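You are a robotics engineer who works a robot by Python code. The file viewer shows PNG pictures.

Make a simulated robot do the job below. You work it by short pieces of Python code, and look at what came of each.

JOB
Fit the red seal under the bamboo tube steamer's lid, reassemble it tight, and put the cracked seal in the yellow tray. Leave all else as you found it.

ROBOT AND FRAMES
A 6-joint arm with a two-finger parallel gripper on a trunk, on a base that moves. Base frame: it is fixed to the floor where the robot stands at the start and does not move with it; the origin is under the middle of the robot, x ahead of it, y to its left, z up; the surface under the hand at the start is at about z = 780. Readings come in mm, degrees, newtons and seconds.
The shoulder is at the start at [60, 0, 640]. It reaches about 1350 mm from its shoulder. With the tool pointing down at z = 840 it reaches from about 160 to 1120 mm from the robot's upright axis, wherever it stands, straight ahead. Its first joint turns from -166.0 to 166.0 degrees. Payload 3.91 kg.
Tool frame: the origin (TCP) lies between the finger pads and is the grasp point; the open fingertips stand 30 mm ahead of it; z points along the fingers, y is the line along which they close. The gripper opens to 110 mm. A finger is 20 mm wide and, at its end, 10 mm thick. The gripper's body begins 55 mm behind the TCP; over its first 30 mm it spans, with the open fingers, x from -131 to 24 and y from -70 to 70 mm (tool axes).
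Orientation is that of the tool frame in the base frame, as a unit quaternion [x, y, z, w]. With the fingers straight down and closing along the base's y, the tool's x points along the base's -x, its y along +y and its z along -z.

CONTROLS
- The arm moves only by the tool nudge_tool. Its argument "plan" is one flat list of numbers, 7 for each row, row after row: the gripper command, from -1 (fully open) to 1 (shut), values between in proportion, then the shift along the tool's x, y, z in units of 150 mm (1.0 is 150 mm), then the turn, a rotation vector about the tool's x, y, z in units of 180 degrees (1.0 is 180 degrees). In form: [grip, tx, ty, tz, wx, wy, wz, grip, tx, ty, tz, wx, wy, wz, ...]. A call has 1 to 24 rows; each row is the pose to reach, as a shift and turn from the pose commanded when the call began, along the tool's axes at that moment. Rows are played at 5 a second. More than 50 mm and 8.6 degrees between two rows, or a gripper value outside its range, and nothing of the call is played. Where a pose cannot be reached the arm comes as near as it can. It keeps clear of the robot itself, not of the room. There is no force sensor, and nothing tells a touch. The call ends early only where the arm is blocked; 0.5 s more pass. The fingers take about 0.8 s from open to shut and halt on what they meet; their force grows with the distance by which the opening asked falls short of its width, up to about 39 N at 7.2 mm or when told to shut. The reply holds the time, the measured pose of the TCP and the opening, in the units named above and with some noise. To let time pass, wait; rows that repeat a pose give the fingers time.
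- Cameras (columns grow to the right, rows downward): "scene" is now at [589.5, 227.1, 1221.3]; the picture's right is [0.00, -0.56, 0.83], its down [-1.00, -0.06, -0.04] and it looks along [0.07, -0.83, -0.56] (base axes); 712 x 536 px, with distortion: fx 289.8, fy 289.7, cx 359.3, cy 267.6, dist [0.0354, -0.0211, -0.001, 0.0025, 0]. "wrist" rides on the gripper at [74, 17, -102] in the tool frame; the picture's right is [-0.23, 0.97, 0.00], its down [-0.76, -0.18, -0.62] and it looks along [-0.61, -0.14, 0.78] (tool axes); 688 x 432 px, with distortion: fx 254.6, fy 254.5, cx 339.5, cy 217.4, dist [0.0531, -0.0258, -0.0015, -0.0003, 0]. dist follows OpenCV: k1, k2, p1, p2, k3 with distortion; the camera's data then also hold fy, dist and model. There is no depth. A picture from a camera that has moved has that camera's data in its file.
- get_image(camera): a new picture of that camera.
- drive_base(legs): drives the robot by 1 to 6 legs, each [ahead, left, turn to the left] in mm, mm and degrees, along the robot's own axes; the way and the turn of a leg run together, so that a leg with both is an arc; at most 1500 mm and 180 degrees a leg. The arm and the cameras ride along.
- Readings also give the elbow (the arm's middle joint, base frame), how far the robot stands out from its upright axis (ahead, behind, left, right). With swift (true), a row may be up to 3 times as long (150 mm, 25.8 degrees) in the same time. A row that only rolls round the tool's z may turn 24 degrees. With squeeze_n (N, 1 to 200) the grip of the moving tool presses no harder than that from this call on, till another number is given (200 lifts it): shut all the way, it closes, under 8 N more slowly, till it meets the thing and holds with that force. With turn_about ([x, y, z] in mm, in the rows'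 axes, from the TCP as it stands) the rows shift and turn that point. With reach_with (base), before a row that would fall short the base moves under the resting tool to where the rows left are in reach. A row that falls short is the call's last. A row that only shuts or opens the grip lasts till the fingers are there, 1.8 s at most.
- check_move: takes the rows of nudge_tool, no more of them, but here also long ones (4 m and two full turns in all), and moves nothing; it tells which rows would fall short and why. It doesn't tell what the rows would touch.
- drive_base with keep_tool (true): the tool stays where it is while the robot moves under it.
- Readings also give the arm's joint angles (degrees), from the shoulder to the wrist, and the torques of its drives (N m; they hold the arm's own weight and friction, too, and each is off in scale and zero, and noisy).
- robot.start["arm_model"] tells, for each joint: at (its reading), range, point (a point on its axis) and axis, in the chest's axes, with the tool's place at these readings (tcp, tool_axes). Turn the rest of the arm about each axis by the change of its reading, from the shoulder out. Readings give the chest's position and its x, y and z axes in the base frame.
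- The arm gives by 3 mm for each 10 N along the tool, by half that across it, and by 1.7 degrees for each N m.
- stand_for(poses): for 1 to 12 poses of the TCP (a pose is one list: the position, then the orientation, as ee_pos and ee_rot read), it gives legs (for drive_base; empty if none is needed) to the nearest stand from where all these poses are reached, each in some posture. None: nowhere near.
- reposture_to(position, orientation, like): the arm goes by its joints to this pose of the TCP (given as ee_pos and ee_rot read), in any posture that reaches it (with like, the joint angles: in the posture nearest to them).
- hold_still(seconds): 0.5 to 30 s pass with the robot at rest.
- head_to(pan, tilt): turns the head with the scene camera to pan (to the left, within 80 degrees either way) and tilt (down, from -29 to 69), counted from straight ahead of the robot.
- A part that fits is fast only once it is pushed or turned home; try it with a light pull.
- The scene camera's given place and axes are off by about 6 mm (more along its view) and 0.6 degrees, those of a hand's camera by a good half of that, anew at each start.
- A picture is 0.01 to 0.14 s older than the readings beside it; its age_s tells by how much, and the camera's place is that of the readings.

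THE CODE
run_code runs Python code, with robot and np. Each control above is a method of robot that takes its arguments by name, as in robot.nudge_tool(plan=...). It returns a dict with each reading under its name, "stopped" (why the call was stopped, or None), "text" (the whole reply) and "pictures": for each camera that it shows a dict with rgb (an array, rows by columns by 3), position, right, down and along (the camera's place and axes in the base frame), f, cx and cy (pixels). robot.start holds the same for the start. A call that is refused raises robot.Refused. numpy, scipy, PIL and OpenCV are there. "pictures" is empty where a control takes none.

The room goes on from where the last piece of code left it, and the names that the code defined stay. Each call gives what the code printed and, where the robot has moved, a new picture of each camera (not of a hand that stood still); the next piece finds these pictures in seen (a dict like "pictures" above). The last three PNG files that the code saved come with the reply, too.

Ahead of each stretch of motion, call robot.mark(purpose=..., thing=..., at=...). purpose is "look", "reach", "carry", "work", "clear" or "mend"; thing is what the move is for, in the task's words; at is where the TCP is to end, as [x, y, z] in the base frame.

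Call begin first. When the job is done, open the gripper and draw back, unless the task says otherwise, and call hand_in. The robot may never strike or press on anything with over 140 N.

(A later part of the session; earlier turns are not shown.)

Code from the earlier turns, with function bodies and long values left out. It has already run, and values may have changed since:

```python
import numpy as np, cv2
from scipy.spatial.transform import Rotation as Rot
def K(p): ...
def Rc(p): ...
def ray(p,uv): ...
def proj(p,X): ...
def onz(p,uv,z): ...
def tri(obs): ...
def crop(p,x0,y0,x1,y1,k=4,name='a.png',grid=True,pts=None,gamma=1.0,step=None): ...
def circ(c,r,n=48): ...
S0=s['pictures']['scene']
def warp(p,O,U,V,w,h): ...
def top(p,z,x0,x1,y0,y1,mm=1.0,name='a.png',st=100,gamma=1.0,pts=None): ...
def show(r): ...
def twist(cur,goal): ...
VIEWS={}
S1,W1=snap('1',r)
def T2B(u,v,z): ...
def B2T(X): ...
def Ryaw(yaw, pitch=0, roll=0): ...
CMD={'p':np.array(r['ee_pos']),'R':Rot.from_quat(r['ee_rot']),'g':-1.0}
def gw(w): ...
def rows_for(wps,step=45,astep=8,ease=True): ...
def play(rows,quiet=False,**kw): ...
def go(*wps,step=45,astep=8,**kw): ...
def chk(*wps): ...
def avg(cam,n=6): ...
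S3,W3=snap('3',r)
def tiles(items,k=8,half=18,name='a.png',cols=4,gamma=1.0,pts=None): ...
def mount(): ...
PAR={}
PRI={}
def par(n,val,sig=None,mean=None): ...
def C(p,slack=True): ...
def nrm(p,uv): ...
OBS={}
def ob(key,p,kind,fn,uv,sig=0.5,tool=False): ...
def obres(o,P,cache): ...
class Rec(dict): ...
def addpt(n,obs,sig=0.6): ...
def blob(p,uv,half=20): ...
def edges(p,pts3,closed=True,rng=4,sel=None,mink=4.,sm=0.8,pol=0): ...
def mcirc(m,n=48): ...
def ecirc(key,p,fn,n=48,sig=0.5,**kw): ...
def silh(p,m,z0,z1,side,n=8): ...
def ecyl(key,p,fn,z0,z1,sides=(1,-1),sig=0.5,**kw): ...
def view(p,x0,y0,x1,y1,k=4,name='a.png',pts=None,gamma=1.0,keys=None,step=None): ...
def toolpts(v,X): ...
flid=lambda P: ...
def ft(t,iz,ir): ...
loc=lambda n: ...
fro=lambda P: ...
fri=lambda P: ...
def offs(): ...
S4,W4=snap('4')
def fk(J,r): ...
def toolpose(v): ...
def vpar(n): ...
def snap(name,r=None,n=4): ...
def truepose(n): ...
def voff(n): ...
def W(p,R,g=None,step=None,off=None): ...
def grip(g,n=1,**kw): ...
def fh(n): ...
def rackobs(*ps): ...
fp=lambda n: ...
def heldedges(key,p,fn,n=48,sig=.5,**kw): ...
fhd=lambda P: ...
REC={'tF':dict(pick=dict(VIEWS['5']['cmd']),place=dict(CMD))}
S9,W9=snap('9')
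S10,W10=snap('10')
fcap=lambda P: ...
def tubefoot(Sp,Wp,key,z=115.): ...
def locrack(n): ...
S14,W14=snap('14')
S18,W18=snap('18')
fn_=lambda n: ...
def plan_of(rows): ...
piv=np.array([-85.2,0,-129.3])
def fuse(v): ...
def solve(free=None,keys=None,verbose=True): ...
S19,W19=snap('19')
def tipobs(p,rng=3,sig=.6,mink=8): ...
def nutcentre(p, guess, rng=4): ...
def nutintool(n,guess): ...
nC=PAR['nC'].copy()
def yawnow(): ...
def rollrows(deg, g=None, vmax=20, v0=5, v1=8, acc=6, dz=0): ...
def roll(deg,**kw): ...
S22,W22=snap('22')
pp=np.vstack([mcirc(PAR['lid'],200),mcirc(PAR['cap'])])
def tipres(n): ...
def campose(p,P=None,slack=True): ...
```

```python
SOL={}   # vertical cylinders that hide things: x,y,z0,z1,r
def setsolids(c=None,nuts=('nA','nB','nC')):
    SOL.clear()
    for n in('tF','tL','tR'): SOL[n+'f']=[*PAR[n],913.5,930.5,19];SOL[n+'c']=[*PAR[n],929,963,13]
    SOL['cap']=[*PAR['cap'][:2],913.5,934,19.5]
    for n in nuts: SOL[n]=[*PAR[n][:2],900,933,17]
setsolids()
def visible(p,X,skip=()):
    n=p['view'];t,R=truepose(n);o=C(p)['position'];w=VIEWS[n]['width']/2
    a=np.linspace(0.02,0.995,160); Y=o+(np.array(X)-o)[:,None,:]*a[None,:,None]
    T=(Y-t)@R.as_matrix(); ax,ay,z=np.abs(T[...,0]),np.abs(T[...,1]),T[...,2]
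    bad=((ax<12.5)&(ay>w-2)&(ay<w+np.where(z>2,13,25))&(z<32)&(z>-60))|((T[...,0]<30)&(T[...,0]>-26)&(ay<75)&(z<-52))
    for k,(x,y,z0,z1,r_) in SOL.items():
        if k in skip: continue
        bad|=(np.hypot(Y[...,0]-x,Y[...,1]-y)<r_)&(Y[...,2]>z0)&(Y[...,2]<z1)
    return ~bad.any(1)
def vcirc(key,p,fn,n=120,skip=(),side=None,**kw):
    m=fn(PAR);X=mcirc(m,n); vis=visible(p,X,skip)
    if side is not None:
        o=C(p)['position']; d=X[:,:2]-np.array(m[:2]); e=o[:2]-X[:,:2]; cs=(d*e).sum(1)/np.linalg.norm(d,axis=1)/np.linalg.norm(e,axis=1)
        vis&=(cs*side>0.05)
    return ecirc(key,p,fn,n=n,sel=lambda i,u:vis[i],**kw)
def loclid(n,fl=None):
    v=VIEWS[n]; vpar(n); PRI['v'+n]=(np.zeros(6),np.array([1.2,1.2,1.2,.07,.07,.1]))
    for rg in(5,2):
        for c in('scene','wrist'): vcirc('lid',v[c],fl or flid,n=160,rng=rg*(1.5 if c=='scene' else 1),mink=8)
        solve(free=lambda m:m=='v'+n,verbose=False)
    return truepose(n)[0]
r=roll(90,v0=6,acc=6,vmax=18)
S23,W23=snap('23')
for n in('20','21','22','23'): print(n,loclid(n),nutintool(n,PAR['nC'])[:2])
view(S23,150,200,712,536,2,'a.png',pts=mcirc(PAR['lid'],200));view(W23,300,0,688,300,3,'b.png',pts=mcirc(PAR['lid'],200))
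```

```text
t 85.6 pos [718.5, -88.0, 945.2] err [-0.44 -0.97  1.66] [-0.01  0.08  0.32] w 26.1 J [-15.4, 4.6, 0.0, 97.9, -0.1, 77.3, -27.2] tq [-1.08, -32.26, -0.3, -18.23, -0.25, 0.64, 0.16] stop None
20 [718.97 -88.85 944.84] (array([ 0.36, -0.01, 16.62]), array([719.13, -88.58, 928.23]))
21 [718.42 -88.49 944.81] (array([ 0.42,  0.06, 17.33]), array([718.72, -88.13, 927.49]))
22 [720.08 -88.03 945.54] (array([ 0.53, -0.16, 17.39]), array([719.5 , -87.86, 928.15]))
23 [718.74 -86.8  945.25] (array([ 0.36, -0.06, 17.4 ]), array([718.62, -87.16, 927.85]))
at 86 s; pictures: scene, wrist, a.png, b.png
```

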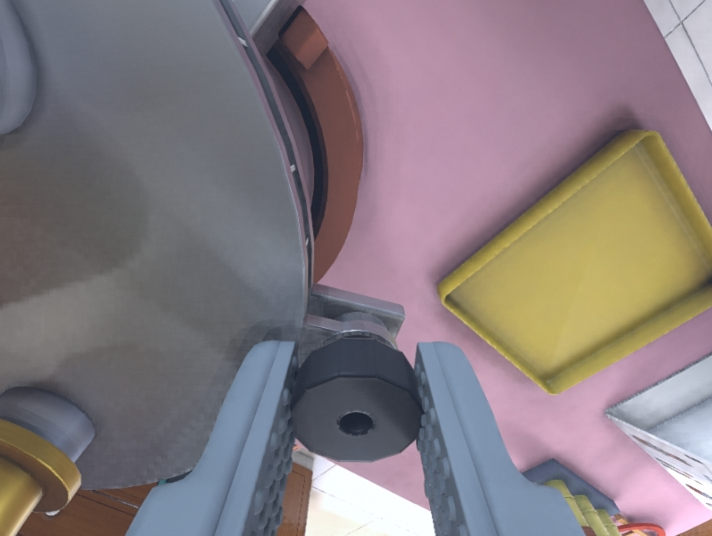

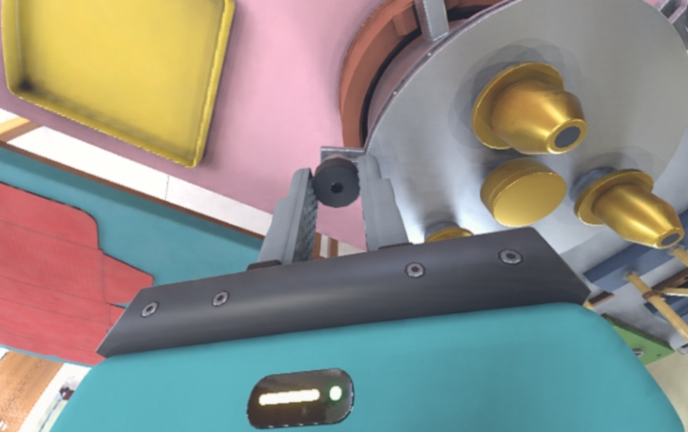

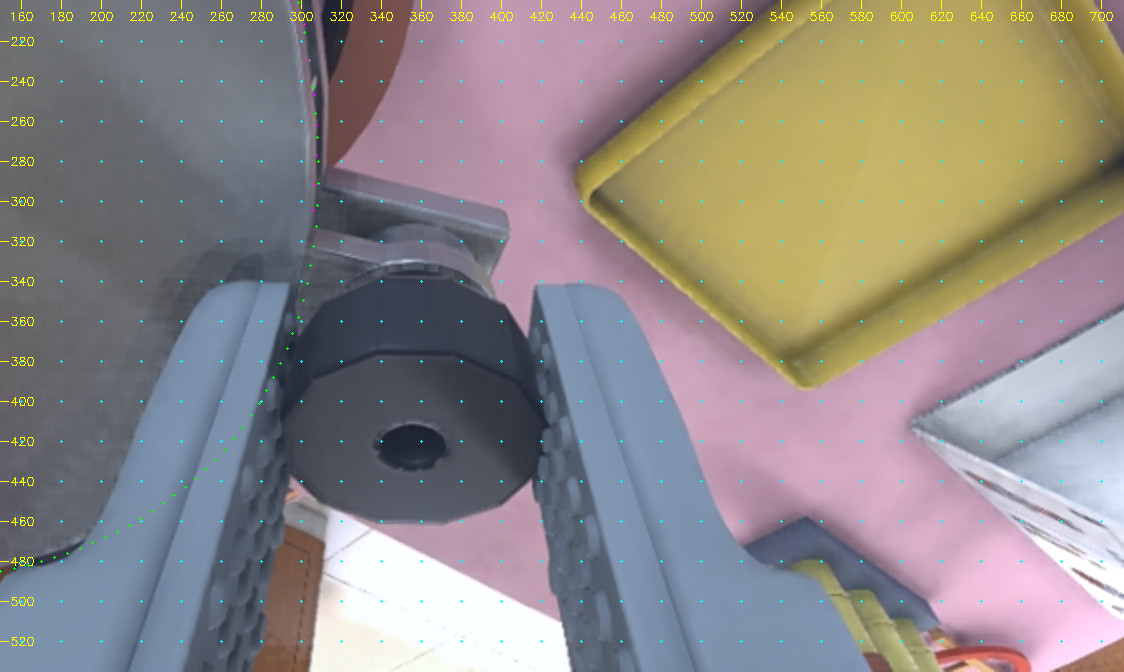

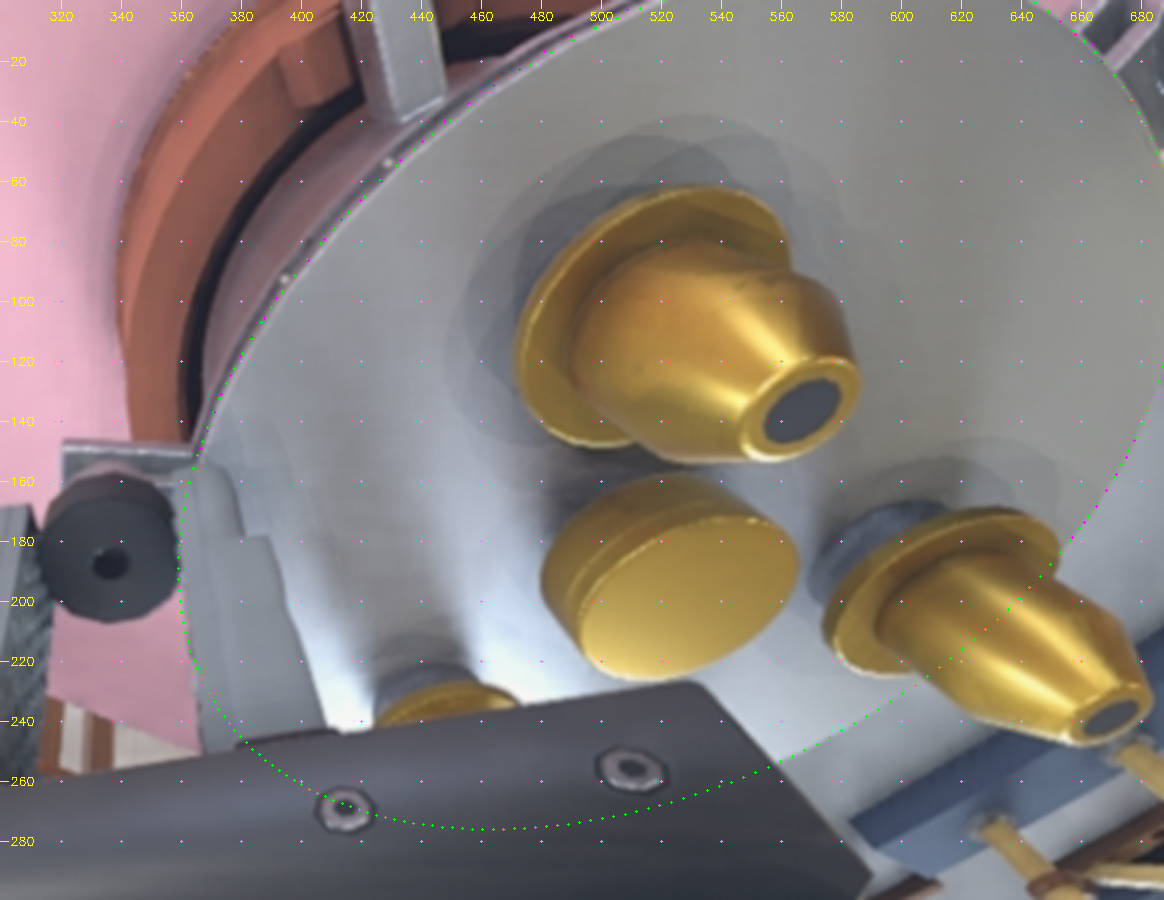

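```python
par('zr',[4.3]);
if 'zL' not in PAR: par('zL',[613.9,26.7,961.5])
fz=lambda n:(lambda P:[*P[n],P['zr'][0]])
def nozobs(n,rng=3):
    for c in('scene','wrist'):
        p=VIEWS[n][c]
        for z,t in(('zF','tF'),('zL','tL'),('zR','tR')):
            if visible(p,PAR[z][None]+[0,0,2],skip=(t+'c',)).all(): vcirc(z+'e',p,fz(z),n=24,skip=(t+'c',),rng=rng,mink=15,sig=.4)
for k in [k for k in OBS if k[0]=='lid' and k[1] in('20','21','22','23','19')]: OBS[k]['sig']=1.5
for i in range(2):
    for n in('19','20','21','22','23'): nozobs(n,4-i*2)
    solve(verbose=False,free=lambda m:m in('zr','zF','zL','zR','v19','v20','v21','v22','v23'))
for n in('20','21','22','23'): print(n,truepose(n)[0],nutintool(n,PAR['nC'])[:2])
print(PAR['zF'],PAR['zL'],PAR['zR'],PAR['zr'])
r=roll(45,v0=5,acc=3,vmax=8,v1=5)
S24,W24=snap('24'); print(r['head pan, tilt'])
```

```text
20 [719.02 -88.71 944.54] (array([ 0.35, -0.01, 16.61]), array([719.15, -88.45, 927.92]))
21 [718.46 -88.58 944.97] (array([ 0.42,  0.06, 17.33]), array([718.76, -88.22, 927.65]))
22 [720.1  -88.86 945.49] (array([ 0.53, -0.17, 17.39]), array([719.52, -88.68, 928.1 ]))
23 [718.71 -87.05 945.54] (array([ 0.35, -0.06, 17.4 ]), array([718.59, -87.4 , 928.14]))
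[700.22  -0.55 960.38] [636.99  17.02 976.12] [633.73 -60.97 961.48] [4.49]
t 87.4 pos [718.6, -87.9, 944.5] err [-0.34 -0.87  0.96] [-0.11 -0.04  0.15] w 26.1 J [-15.4, 4.6, 0.0, 97.9, -0.1, 77.3, -72.2] tq [-2.93, -31.84, -0.13, -20.91, 0.3, -0.14, 0.12] stop None
[0.0, 28.1]
at 87 s; pictures: scene, wrist
```

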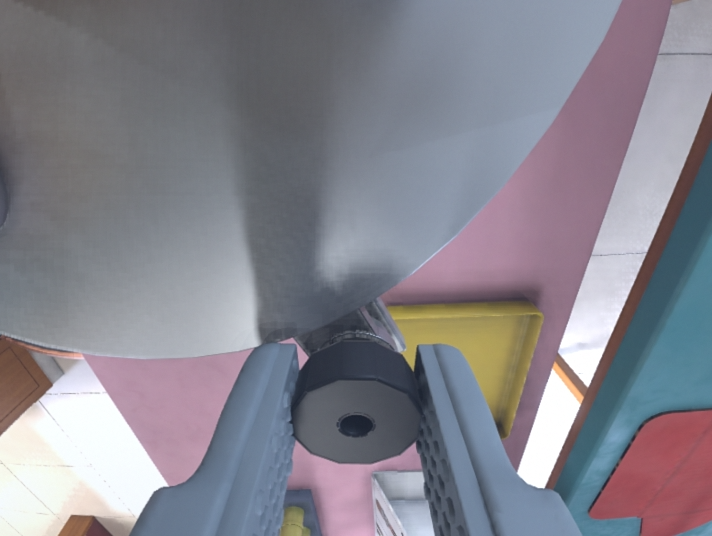

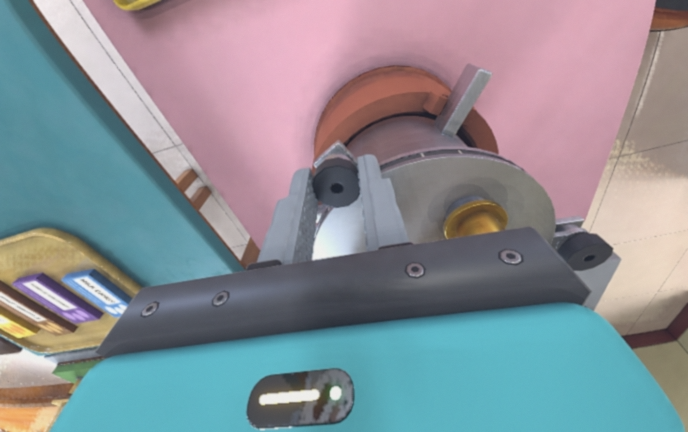

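```python
for k in [k for k in OBS if k[0]=='zLe']: del OBS[k]
par('zL',[613.9,26.7,961.],[.4,.4,.6])
r=roll(96,v0=6,acc=6,vmax=18)
S25,W25=snap('25')
r=go((CMD['p']+[0,0,2.5],None,None,1.3))
S26,W26=snap('26')
for n in('24','25','26'): print(n,loclid(n),nutintool(n,PAR['nC'])[:2])
tiles([(VIEWS[n]['scene'],(352,375),[]) for n in('21','25','26')]+[(VIEWS[n]['wrist'],(336,175),[]) for n in('21','25','26')],k=3,half=80,cols=3)
```

```text
t 89.4 pos [718.5, -87.8, 944.7] err [-0.44 -0.77  1.16] [ 0.07 -0.13  0.2 ] w 26.1 J [-15.4, 4.6, 0.0, 98.0, -0.1, 77.2, -168.1] tq [-3.27, -30.02, -0.27, -19.16, 0.3, -0.12, 0.08] stop None
t 89.9 pos [718.5, -87.7, 944.8] err [-0.44 -0.67 -1.24] [ 0.07 -0.13  0.31] w 26.1 J [-15.4, 4.6, 0.0, 98.0, -0.1, 77.2, -168.1] tq [-2.69, -32.71, 0.03, -21.91, -0.01, -0.1, 0.16] stop None
24 [718.6  -87.03 946.37] (array([ 0.33, -0.14, 17.43]), array([718.83, -87.35, 928.94]))
25 [718.65 -87.98 946.08] (array([ 0.28,  0.04, 17.3 ]), array([718.96, -87.91, 928.78]))
26 [718.66 -87.99 946.13] (array([ 0.3 ,  0.02, 17.31]), array([718.97, -87.89, 928.82]))
at 90 s; pictures: scene, wrist, a.png
```

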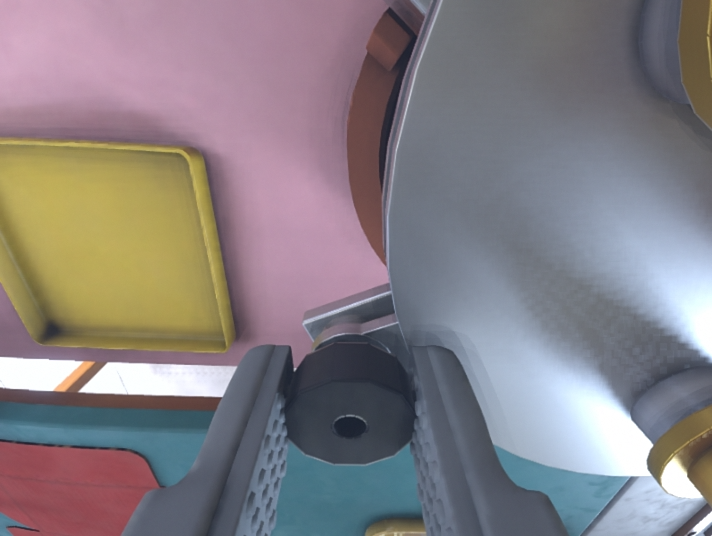

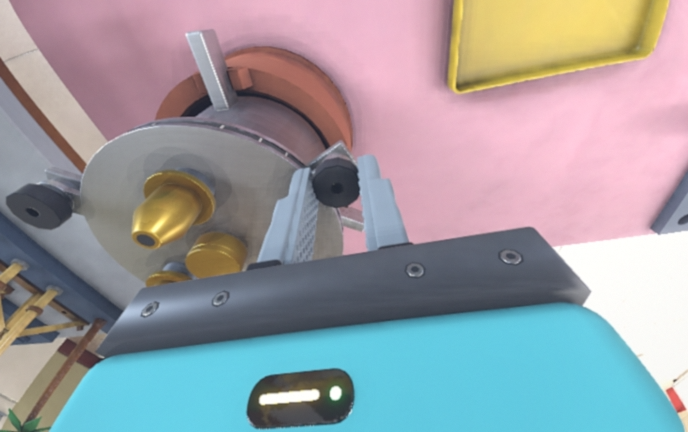

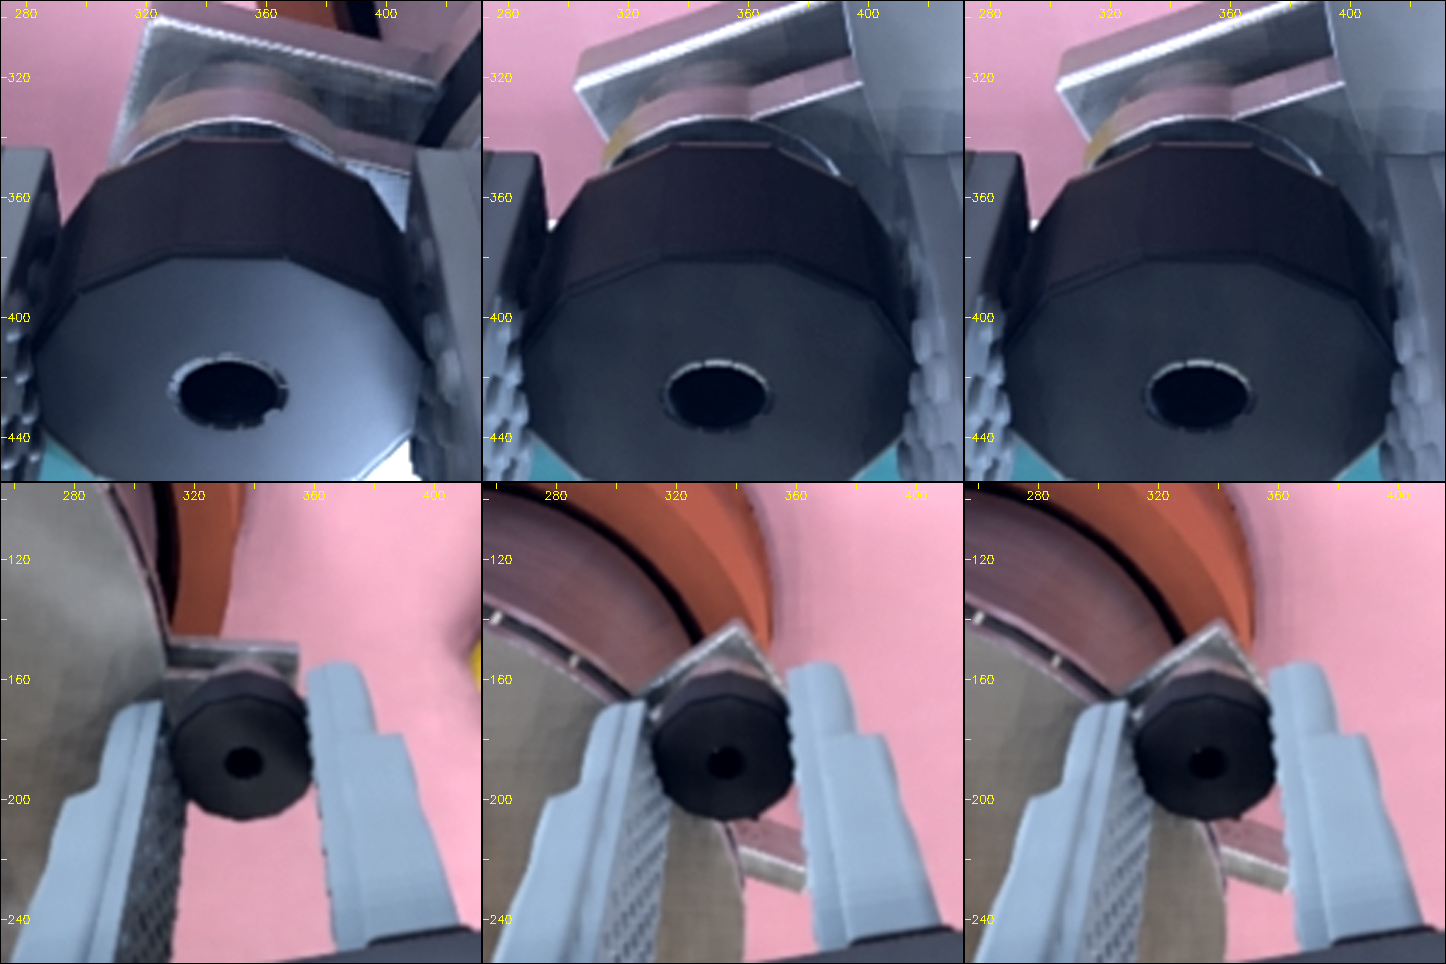

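```python
VN=[27]
def sn():
    n=str(VN[0]);VN[0]+=1; snap(n); return n
def nutnow(n,z=18):
    t,R=truepose(n); return nutintool(n,t+R.apply([0,0,z]))
def windback(deg):
    return play([(CMD['p'],CMD['R'],gw(37))]+rollrows(deg,g=gw(37),v0=10,acc=8,vmax=23.5,v1=12))
r=windback(-330); n=sn(); o=nutnow(n); print(n,o[0],o[2],loclid(n))
```

```text
t 94.2 pos [718.8, -88.0, 948.1] err [-0.14 -0.97  2.06] [0.1  0.13 0.04] w 37.1 J [-15.3, 4.6, 0.0, 97.6, 0.1, 77.7, 161.9] tq [-1.57, -30.67, -0.4, -19.49, -0.21, -0.03, 0.09] stop None
27 [ 0.06  0.47 20.58] [array([-0.1, -0. ]), array([-0.,  0.])] [718.18 -88.5  949.52]
at 94 s; pictures: scene, wrist
```

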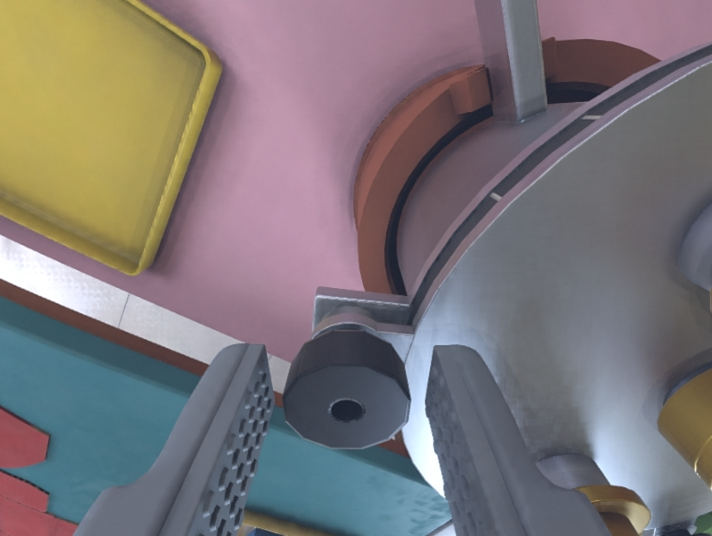

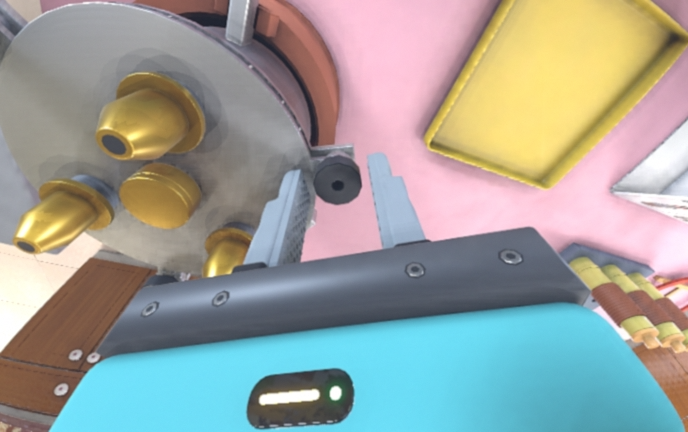

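```python
def centre(o,zt=18.0):
    d=CMD['R'].apply([o[0],o[1],o[2]-zt]); return CMD['p']+d
def stroke(p,deg,lift,vmax=22):
    g0=CMD['g']; R=CMD['R']
    rows=[(p,R,gw(32)),(p,R,1.0)]
    sv=dict(CMD); CMD['p']=p+[0,0,lift]; CMD['g']=1.0; CMD['R']=R*Rot.from_euler('z',-np.sign(deg)*4,degrees=True)
    rows+=[(CMD['p'],CMD['R'],1.0)]+rollrows(deg-np.sign(deg)*4,v0=10,acc=6,vmax=vmax,v1=10)
    CMD.update(sv); return play(rows)
r=stroke(centre(o[0],18.2),330,2.5); n=sn(); o=nutnow(n); print(n,o[0],o[2],loclid(n),nutnow(n)[1])
tiles([(VIEWS[n]['scene'],(352,375),[]) for n in('26','27',n)],k=3,half=80,cols=3)
```

```text
t 98.8 pos [719.3, -88.4, 948.5] err [-0.04 -1.11  2.34] [0.39 0.04 0.31] w 26.0 J [-15.2, 4.6, 0.0, 97.6, 0.3, 77.6, -168.5] tq [0.41, -28.86, -0.14, -16.5, -0.78, 0.63, 0.15] stop None
28 [ 0.04 -0.05 20.04] [array([-0., -0.]), array([-0.,  0.])] [719.14 -87.92 949.74] [719.12 -87.76 929.7 ]
at 99 s; pictures: scene, wrist, a.png
```

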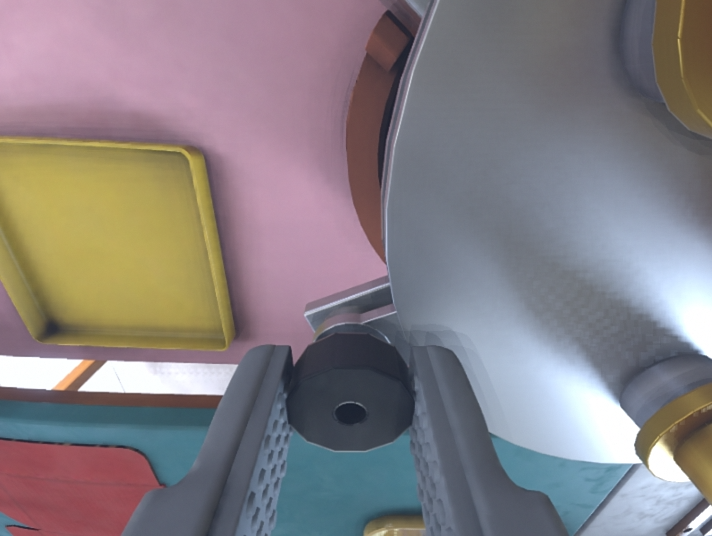

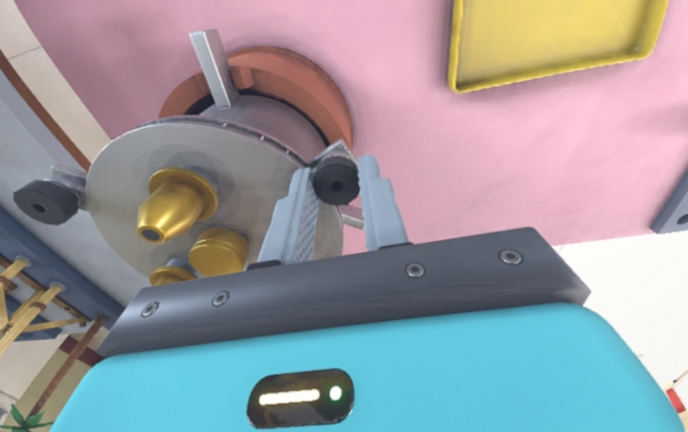

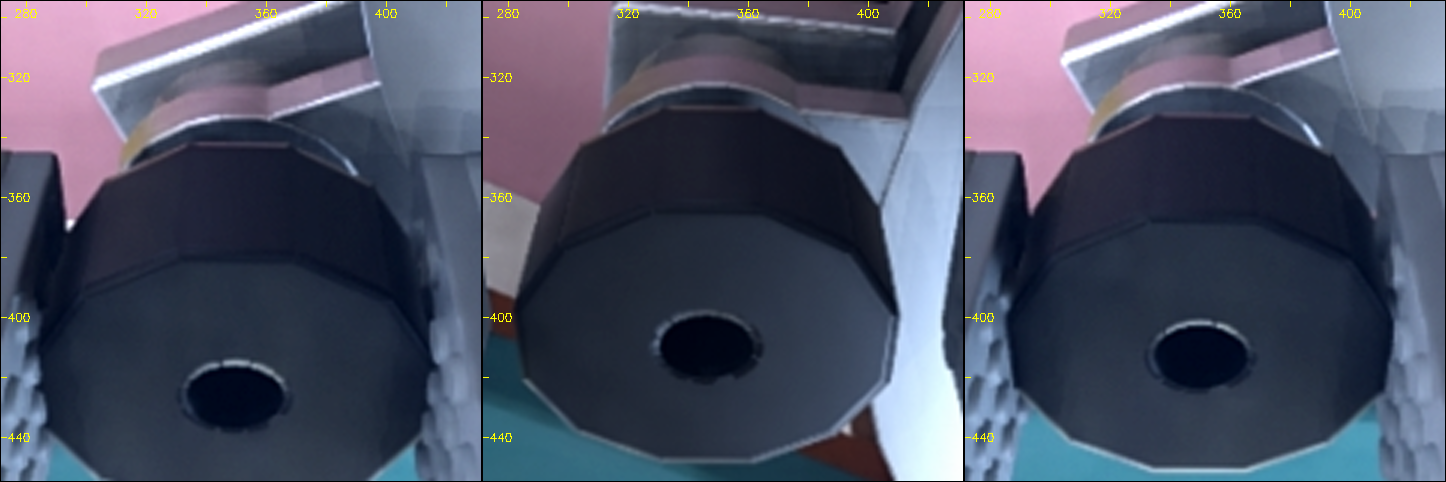

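```python
r=go((CMD['p']+[0,0,3],None,None,1.5)); n=sn(); o=nutnow(n); print(n,o[0],o[2],loclid(n),nutnow(n)[1])
tiles([(VIEWS[n]['scene'],(352,375),[]) for n in('26','28',n)],k=3,half=80,cols=3)
```

```text
t 99.3 pos [719.3, -88.4, 948.5] err [-0.04 -1.11 -0.66] [0.27 0.02 0.31] w 26.0 J [-15.2, 4.6, 0.0, 97.6, 0.2, 77.6, -168.5] tq [-0.24, -34.44, -0.24, -22.1, -0.69, -0.17, 0.13] stop None
29 [ 0.05 -0.05 20.03] [array([0., 0.]), array([ 0., -0.])] [719.02 -88.07 949.9 ] [719.01 -87.92 929.87]
at 99 s; pictures: scene, wrist, a.png
```

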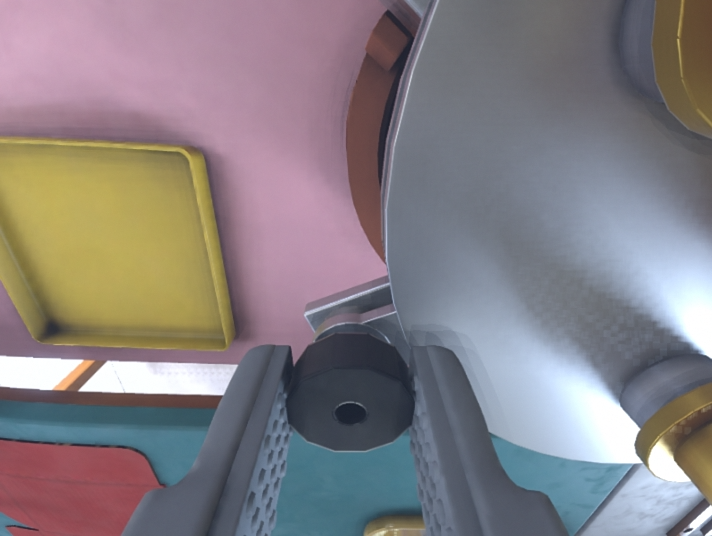

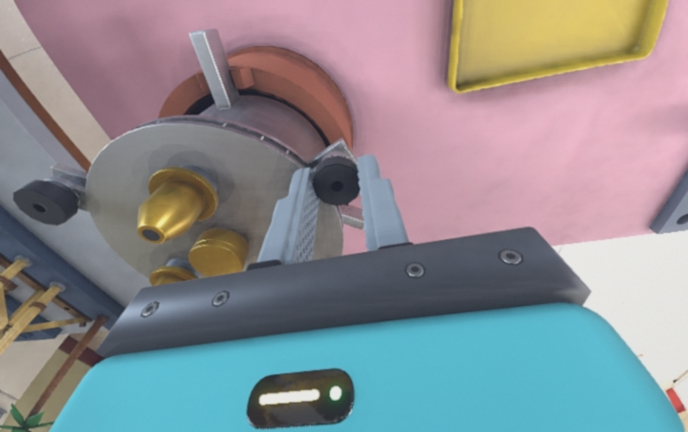

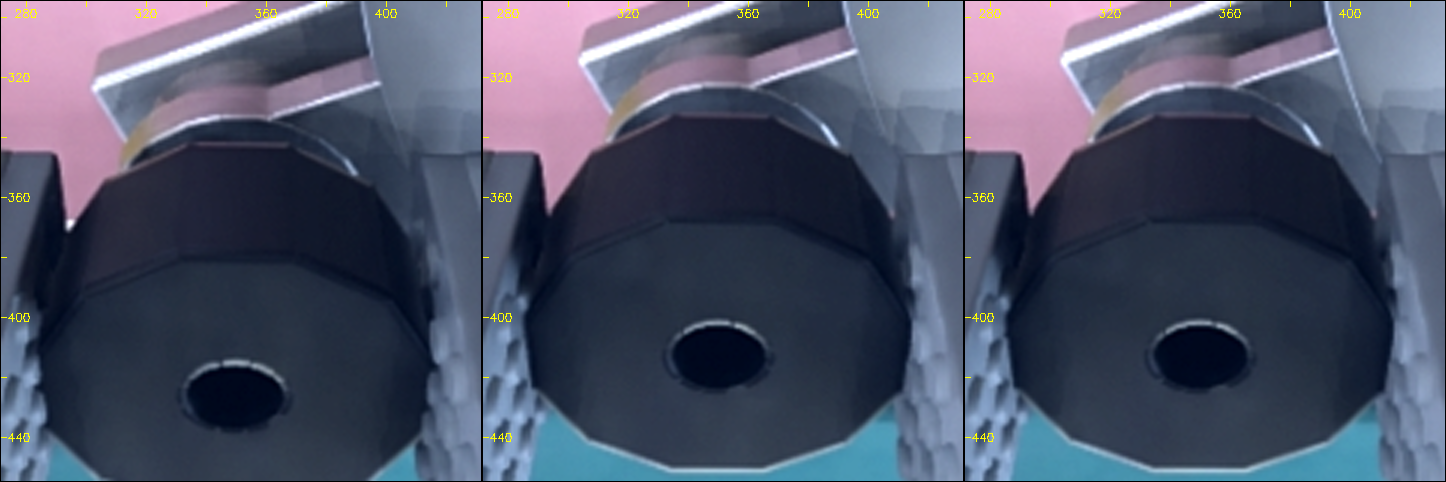

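```python
def windback(deg,dz=0,w=37):
    rows=[(CMD['p'],CMD['R'],gw(w))]
    sv=dict(CMD); CMD['p']=CMD['p']+[0,0,dz]; CMD['g']=gw(w); CMD['R']=CMD['R']*Rot.from_euler('z',-np.sign(deg)*8,degrees=True)
    rows+=[(CMD['p'],CMD['R'],gw(w))]+rollrows(deg-np.sign(deg)*8,v0=16,acc=8,vmax=23.5,v1=12)
    CMD.update(sv); return play(rows)
def cycle(dz,lift=3.5,deg=330):
    windback(-deg,dz); n=sn(); o=nutnow(n); print('  open',n,o[0],o[2])
    d=o[0].copy(); d[2]=18.5+(d[2]-18.5)*(abs(d[2]-18.5)>1)
    r=stroke(centre(d,18.5),deg,lift); n=sn(); o=nutnow(n); print('  shut',n,o[0],o[2],loclid(n),'nut',nutnow(n)[1],'J2,J4',r['joint torques'][1],r['joint torques'][3])
    return n
print(CMD['p'])
n=cycle(945.7-CMD['p'][2])
tiles([(VIEWS[n]['scene'],(352,375),[]) for n in('26','29',n)],k=3,half=80,cols=3)
```

```text
[719.34 -87.29 949.16]
t 103.5 pos [719.0, -88.9, 949.1] err [-0.34 -1.61  3.4 ] [-0.11 -0.22 -0.21] w 37.2 J [-15.4, 4.6, 0.0, 97.7, -0.3, 77.5, 162.1] tq [-0.71, -31.12, -0.05, -19.21, -0.36, -0.18, 0.05] stop None
  open 30 [ 0.53 -0.68 19.31] [array([-0.2, -0. ]), array([-0.1,  0. ])]
t 108.4 pos [718.9, -88.6, 949.6] err [-0.26 -2.15  0.4 ] [-0.16 -0.17 -0.05] w 26.0 J [-15.5, 4.5, 0.0, 97.6, -0.4, 77.7, -167.8] tq [-2.81, -33.79, -0.32, -21.78, 0.12, 0.01, 0.15] stop None
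  shut 31 [ 0.53  0.06 18.92] [array([0., 0.]), array([ 0., -0.])] [718.46 -87.89 949.7 ] nut [719.01 -87.82 930.78] J2,J4 -33.79 -21.78
at 108 s; pictures: scene, wrist, a.png
```

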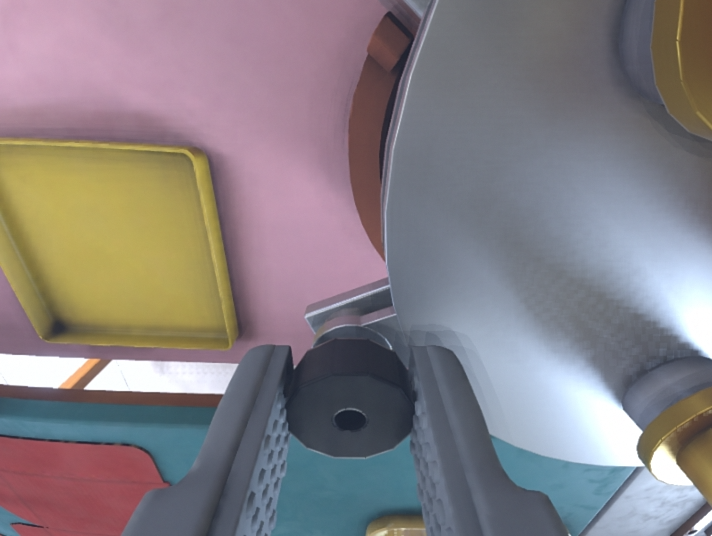

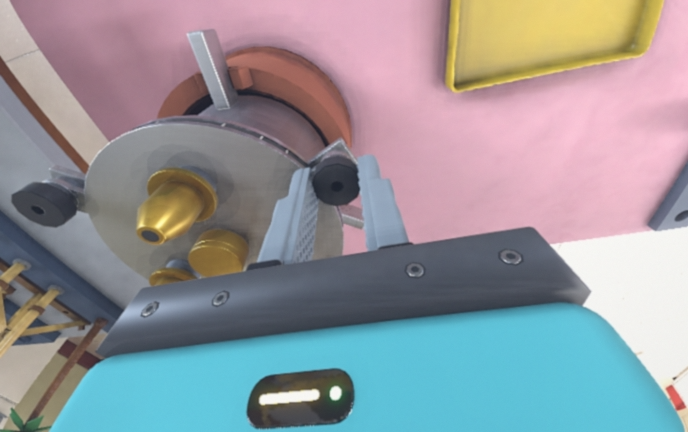

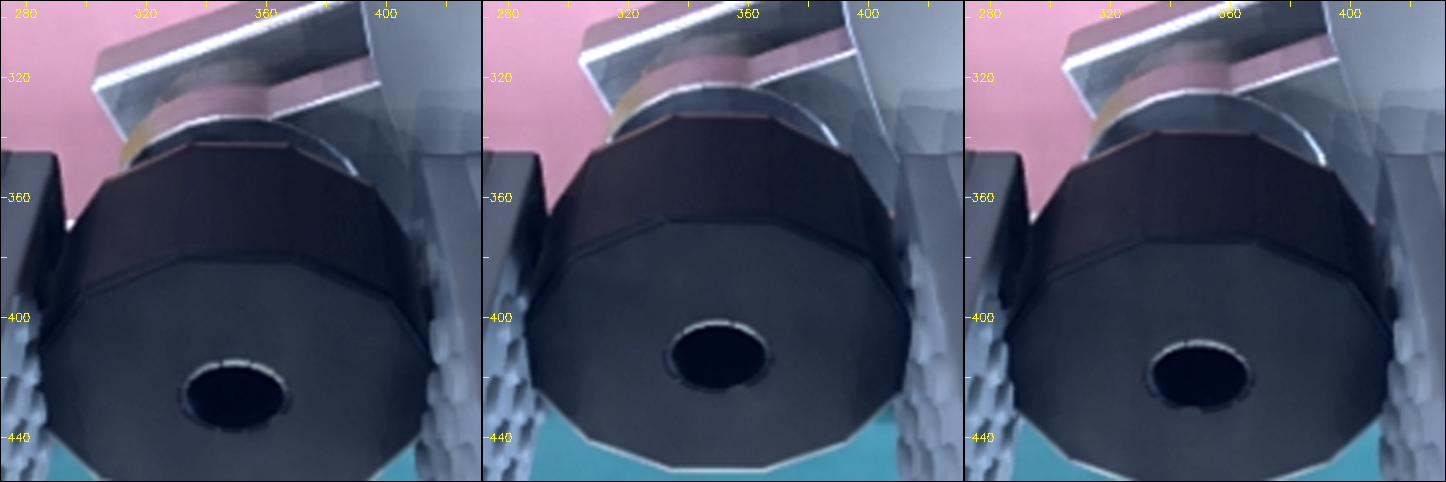

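```python
def cycle(dz,lift=3.5,deg=330):
    windback(-deg,dz); n=sn(); o=nutnow(n); print('  open',n,o[0],o[2])
    d=o[0].copy(); d[2]=18.5+(d[2]-18.5)*(abs(d[2]-18.5)>1); d[:2]*=0.6*(np.linalg.norm(d[:2])>0.6)
    r=stroke(centre(d,18.5),deg,lift); n=sn(); o=nutnow(n); t=loclid(n); X=nutnow(n)[1]
    print('  shut',n,o[0],o[2],t,'nut',X,'J2,J4',r['joint torques'][1],r['joint torques'][3],'zoff',t[2]-CMD['p'][2])
    return n,X[2],t[2]-CMD['p'][2],r['joint torques'][3]
zl=930.78
for i in range(3):
    n,z,zo,j4=cycle(-2.8)
    if z-zl>1.7 or (zo>1.9 and j4>-20.8): print('free?'); break
    zl=z
tiles([(VIEWS[n]['scene'],(352,375),[]) for n in('26','31',n)],k=3,half=80,cols=3)
```

```text
t 112.6 pos [718.4, -88.1, 948.0] err [-0.76 -1.65  1.6 ] [-0.22 -0.27  0.04] w 37.3 J [-15.5, 4.6, 0.0, 97.6, -0.3, 77.5, 162.1] tq [-0.66, -30.5, -0.19, -19.4, -0.25, -0.02, 0.1] stop None
  open 32 [ 0.18  0.28 18.67] [array([-0.3, -0. ]), array([-0.1,  0. ])]
t 117.4 pos [718.4, -88.1, 949.9] err [-0.76 -1.65  0.  ] [-0.01 -0.38  0.08] w 26.3 J [-15.5, 4.4, 0.0, 97.6, -0.2, 77.5, -167.9] tq [-1.44, -34.7, -0.21, -23.46, -0.02, 0.0, 0.09] stop None
  shut 33 [ 0.09  0.04 18.5 ] [array([-0.1, -0. ]), array([-0.,  0.])] [718.91 -87.74 950.06] nut [719.09 -87.75 931.56] J2,J4 -34.7 -23.46 zoff 0.16319783056246706
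t 121.6 pos [719.8, -86.7, 948.7] err [ 0.64 -0.25  1.6 ] [0.21 0.18 0.04] w 37.3 J [-15.3, 4.7, 0.0, 97.5, 0.2, 77.7, 161.9] tq [-1.13, -30.91, -0.19, -18.87, -0.35, -0.06, 0.11] stop None
  open 34 [-0.19 -0.15 17.75] [array([-0.1, -0. ]), array([-0.,  0.])]
t 126.3 pos [718.6, -87.7, 953.9] err [-0.56 -1.25  3.3 ] [ 0.11 -0.36  0.31] w 26.2 J [-15.4, 4.5, 0.0, 97.3, -0.1, 77.7, -168.2] tq [-3.1, -28.59, -0.26, -18.12, 0.15, 0.16, 0.08] stop None
  shut 35 [-0.06  0.02 17.49] [array([0., 0.]), array([ 0., -0.])] [718.61 -87.71 954.07] nut [718.63 -87.7  936.57] J2,J4 -28.59 -18.12 zoff 3.468389017163304
free?
at 126 s; pictures: scene, wrist, a.png
```

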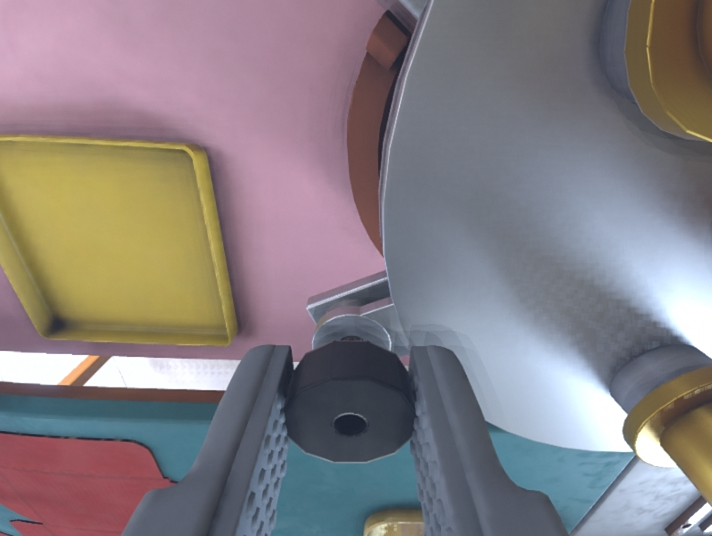

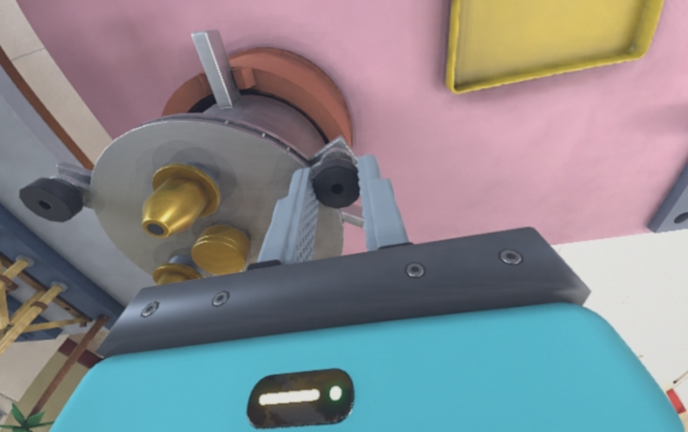

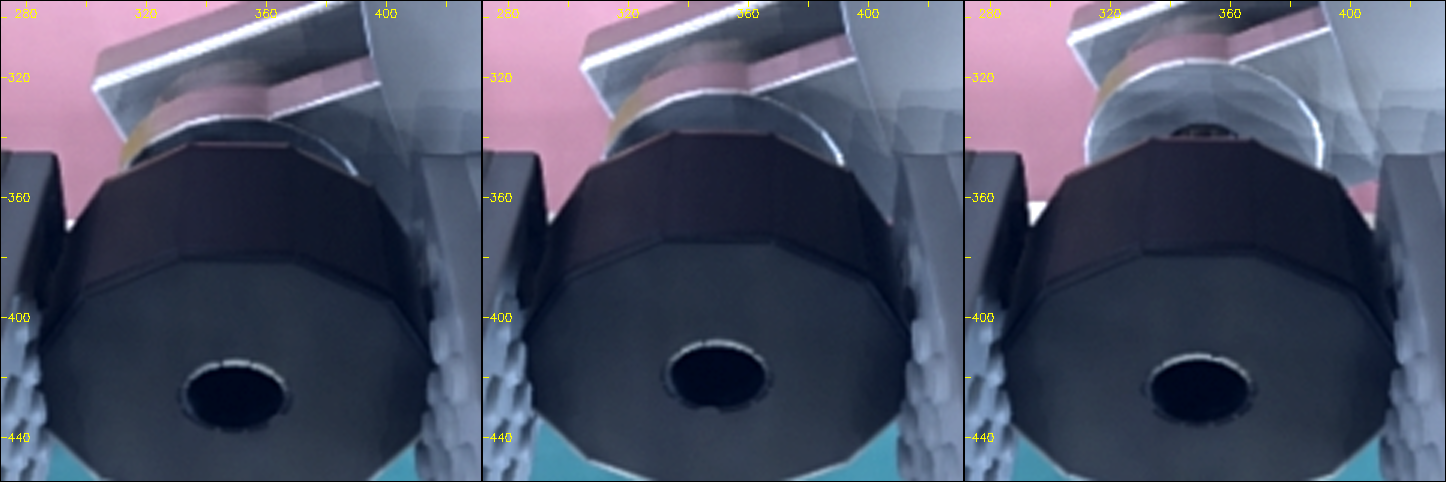

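```python
REC['nC']=dict(free=dict(CMD),nutz=17.5)
par('tabz',[700.]);
a=B2T(onz(C(S14),(259,343),700));b=B2T(onz(C(S14),(199,10),700));c=B2T(onz(C(S3),(670.7,273),700));print(a,b,c)
par('tl',[a[1],b[1]]);par('tf',[a[0],c[0]])
fL=lambda P:[T2B(a[0],P['tl'][0],P['tabz'][0]),T2B(b[0],P['tl'][1],P['tabz'][0])]
fF=lambda P:[T2B(P['tf'][0],a[1],P['tabz'][0]),T2B(P['tf'][1],c[1],P['tabz'][0])]
A0,B0,C0=a.copy(),b.copy(),c.copy()
fL=lambda P:[T2B(A0[0],P['tl'][0],P['tabz'][0]),T2B(B0[0],P['tl'][1],P['tabz'][0])]
fF=lambda P:[T2B(P['tf'][0],A0[1],P['tabz'][0]),T2B(P['tf'][1],C0[1],P['tabz'][0])]
def eline(key,p,fn,lo=0.03,hi=.97,n=30,**kw):
    m=np.array(fn(PAR)); X=m[0]+np.linspace(lo,hi,n)[:,None]*(m[1]-m[0]); vis=visible(p,X)
    e=edges(p,X,closed=False,sel=lambda i,u:vis[i],**kw)
    if len(e)>=4: ob(key,p,'line',fn,e,.5)
    return len(e)
for rg in(4,2):
    print([eline('tl',p,fL,rng=rg,mink=10) for p in(S1,W1,S4,W4,W10,S14,W14)],[eline('tf',p,fF,rng=rg,mink=10) for p in(S0,S1,W1,S3,S4,S10,S14,S9,S18,W3)])
    solve(free=lambda n:n in('tabz','tl','tf'))
addpt('trayNL',[(S4,(508,206)),(W4,(215,80)),(S10,(490,149)),(W19,(421,137))],1.5)
addpt('trayFL',[(S4,(545,34)),(W4,(265,177)),(W19,(497,-8))][:2],1.5)
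addpt('trayNR',[(S4,(652,207)),(W4,(118,109)),(S10,(650,149)),(W19,(541,176))],1.5)
addpt('trayFR',[(S4,(706,41)),(W4,(182,196)),(W19,(673,22))],1.5)
solve(free=lambda n:n.startswith('tray'))
for n in('trayNL','trayFL','trayNR','trayFR'): print(n,B2T(PAR[n]))
```

```text
[312.36  39.72 700.  ] [802.31  48.22 700.  ] [  347.91 -1256.57   700.  ]
[29, 14, 26, 10, 10, 27, 15] [25, 6, 9, 16, 15, 18, 14, 11, 15, 8]
tabz [699.36] +- [0.29]
tl [36.73 48.92] +- [0.41 0.29]
tf [310.33 346.95] +- [0.3  0.25]
8 tf/s4 1.18; tf/w3 1.57
[29, 13, 27, 10, 10, 27, 15] [25, 6, 9, 16, 15, 16, 14, 11, 15, 7]
tabz [699.44] +- [0.28]
tl [36.64 48.91] +- [0.41 0.29]
tf [310.37 347.04] +- [0.3  0.23]
6 tf/w3 1.42
trayNL [ 735.65 -220.64  719.56] +- [1.05 3.63 7.67]
trayFL [ 937.14 -166.12  711.38] +- [ 8.83  8.2  20.64]
trayNR [ 794.86 -412.64  730.49] +- [1.79 7.7  8.26]
trayFR [ 997.52 -364.51  713.05] +- [ 8.43 11.98 14.43]
11 
trayNL [ 646.34 -414.87  719.56]
trayFL [ 855.04 -417.99  711.38]
trayNR [ 650.33 -615.75  730.49]
trayFR [ 858.4  -625.34  713.05]
at 126 s; pictures: none, as the robot has not moved
```

```python
SPOT={'nC':T2B(450,-410,699.4),'nB':T2B(390,-410,699.4),'nA':T2B(390,-345,699.4)}
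OFFT=[np.array([0,-1.,2.5]),np.zeros(3)]
sp=SPOT['nC']
robot.mark(purpose='carry',thing='right lid nut',at=[sp[0],sp[1],730])
go((CMD['p']+[0,0,22],None,None,9))
n=sn(); print(loclid(n)); NS=n
p0=CMD['p'].copy()
wp=[(p0+[-4,-25,12],Ryaw(185),1.0),W([640,-230,930],Ryaw(115),1.0,off=OFFT),W([sp[0],sp[1],790],Ryaw(45),1.0,off=OFFT),W([sp[0],sp[1],740],Ryaw(40),1.0,20,off=OFFT)]
chk(*wp); r=go(*wp,astep=8.4); n=sn(); print(voff(n),nutnow(n)[0])
view(VIEWS[NS]['scene'],260,200,460,420,5,'a.png')
```

```text
t 127.4 pos [717.8, -88.1, 974.3] err [-1.36 -1.65  1.7 ] [ 0.2  -0.22  0.08] w 26.2 J [-15.4, 4.2, 0.0, 95.4, 0.0, 80.0, -168.0] tq [-1.52, -30.81, -0.31, -19.58, -0.29, -0.06, 0.11] stop None
[717.03 -87.33 974.96]
23 every row is in reach
t 132.2 pos [544.5, -270.5, 739.7] err [-1.08 -1.42  2.2 ] [-0.22 -0.08 -0.01] w 26.2 J [-6.1, -11.0, 0.0, 137.0, -0.2, 54.0, -17.7] tq [-1.0, -12.76, -0.16, -17.27, -0.17, -0.32, 0.09] stop None
(array([-0.66, -1.58,  2.36]), array([-0.21,  0.  , -0.04])) [-0.84 -1.24 16.92]
at 132 s; pictures: scene, wrist, a.png
```

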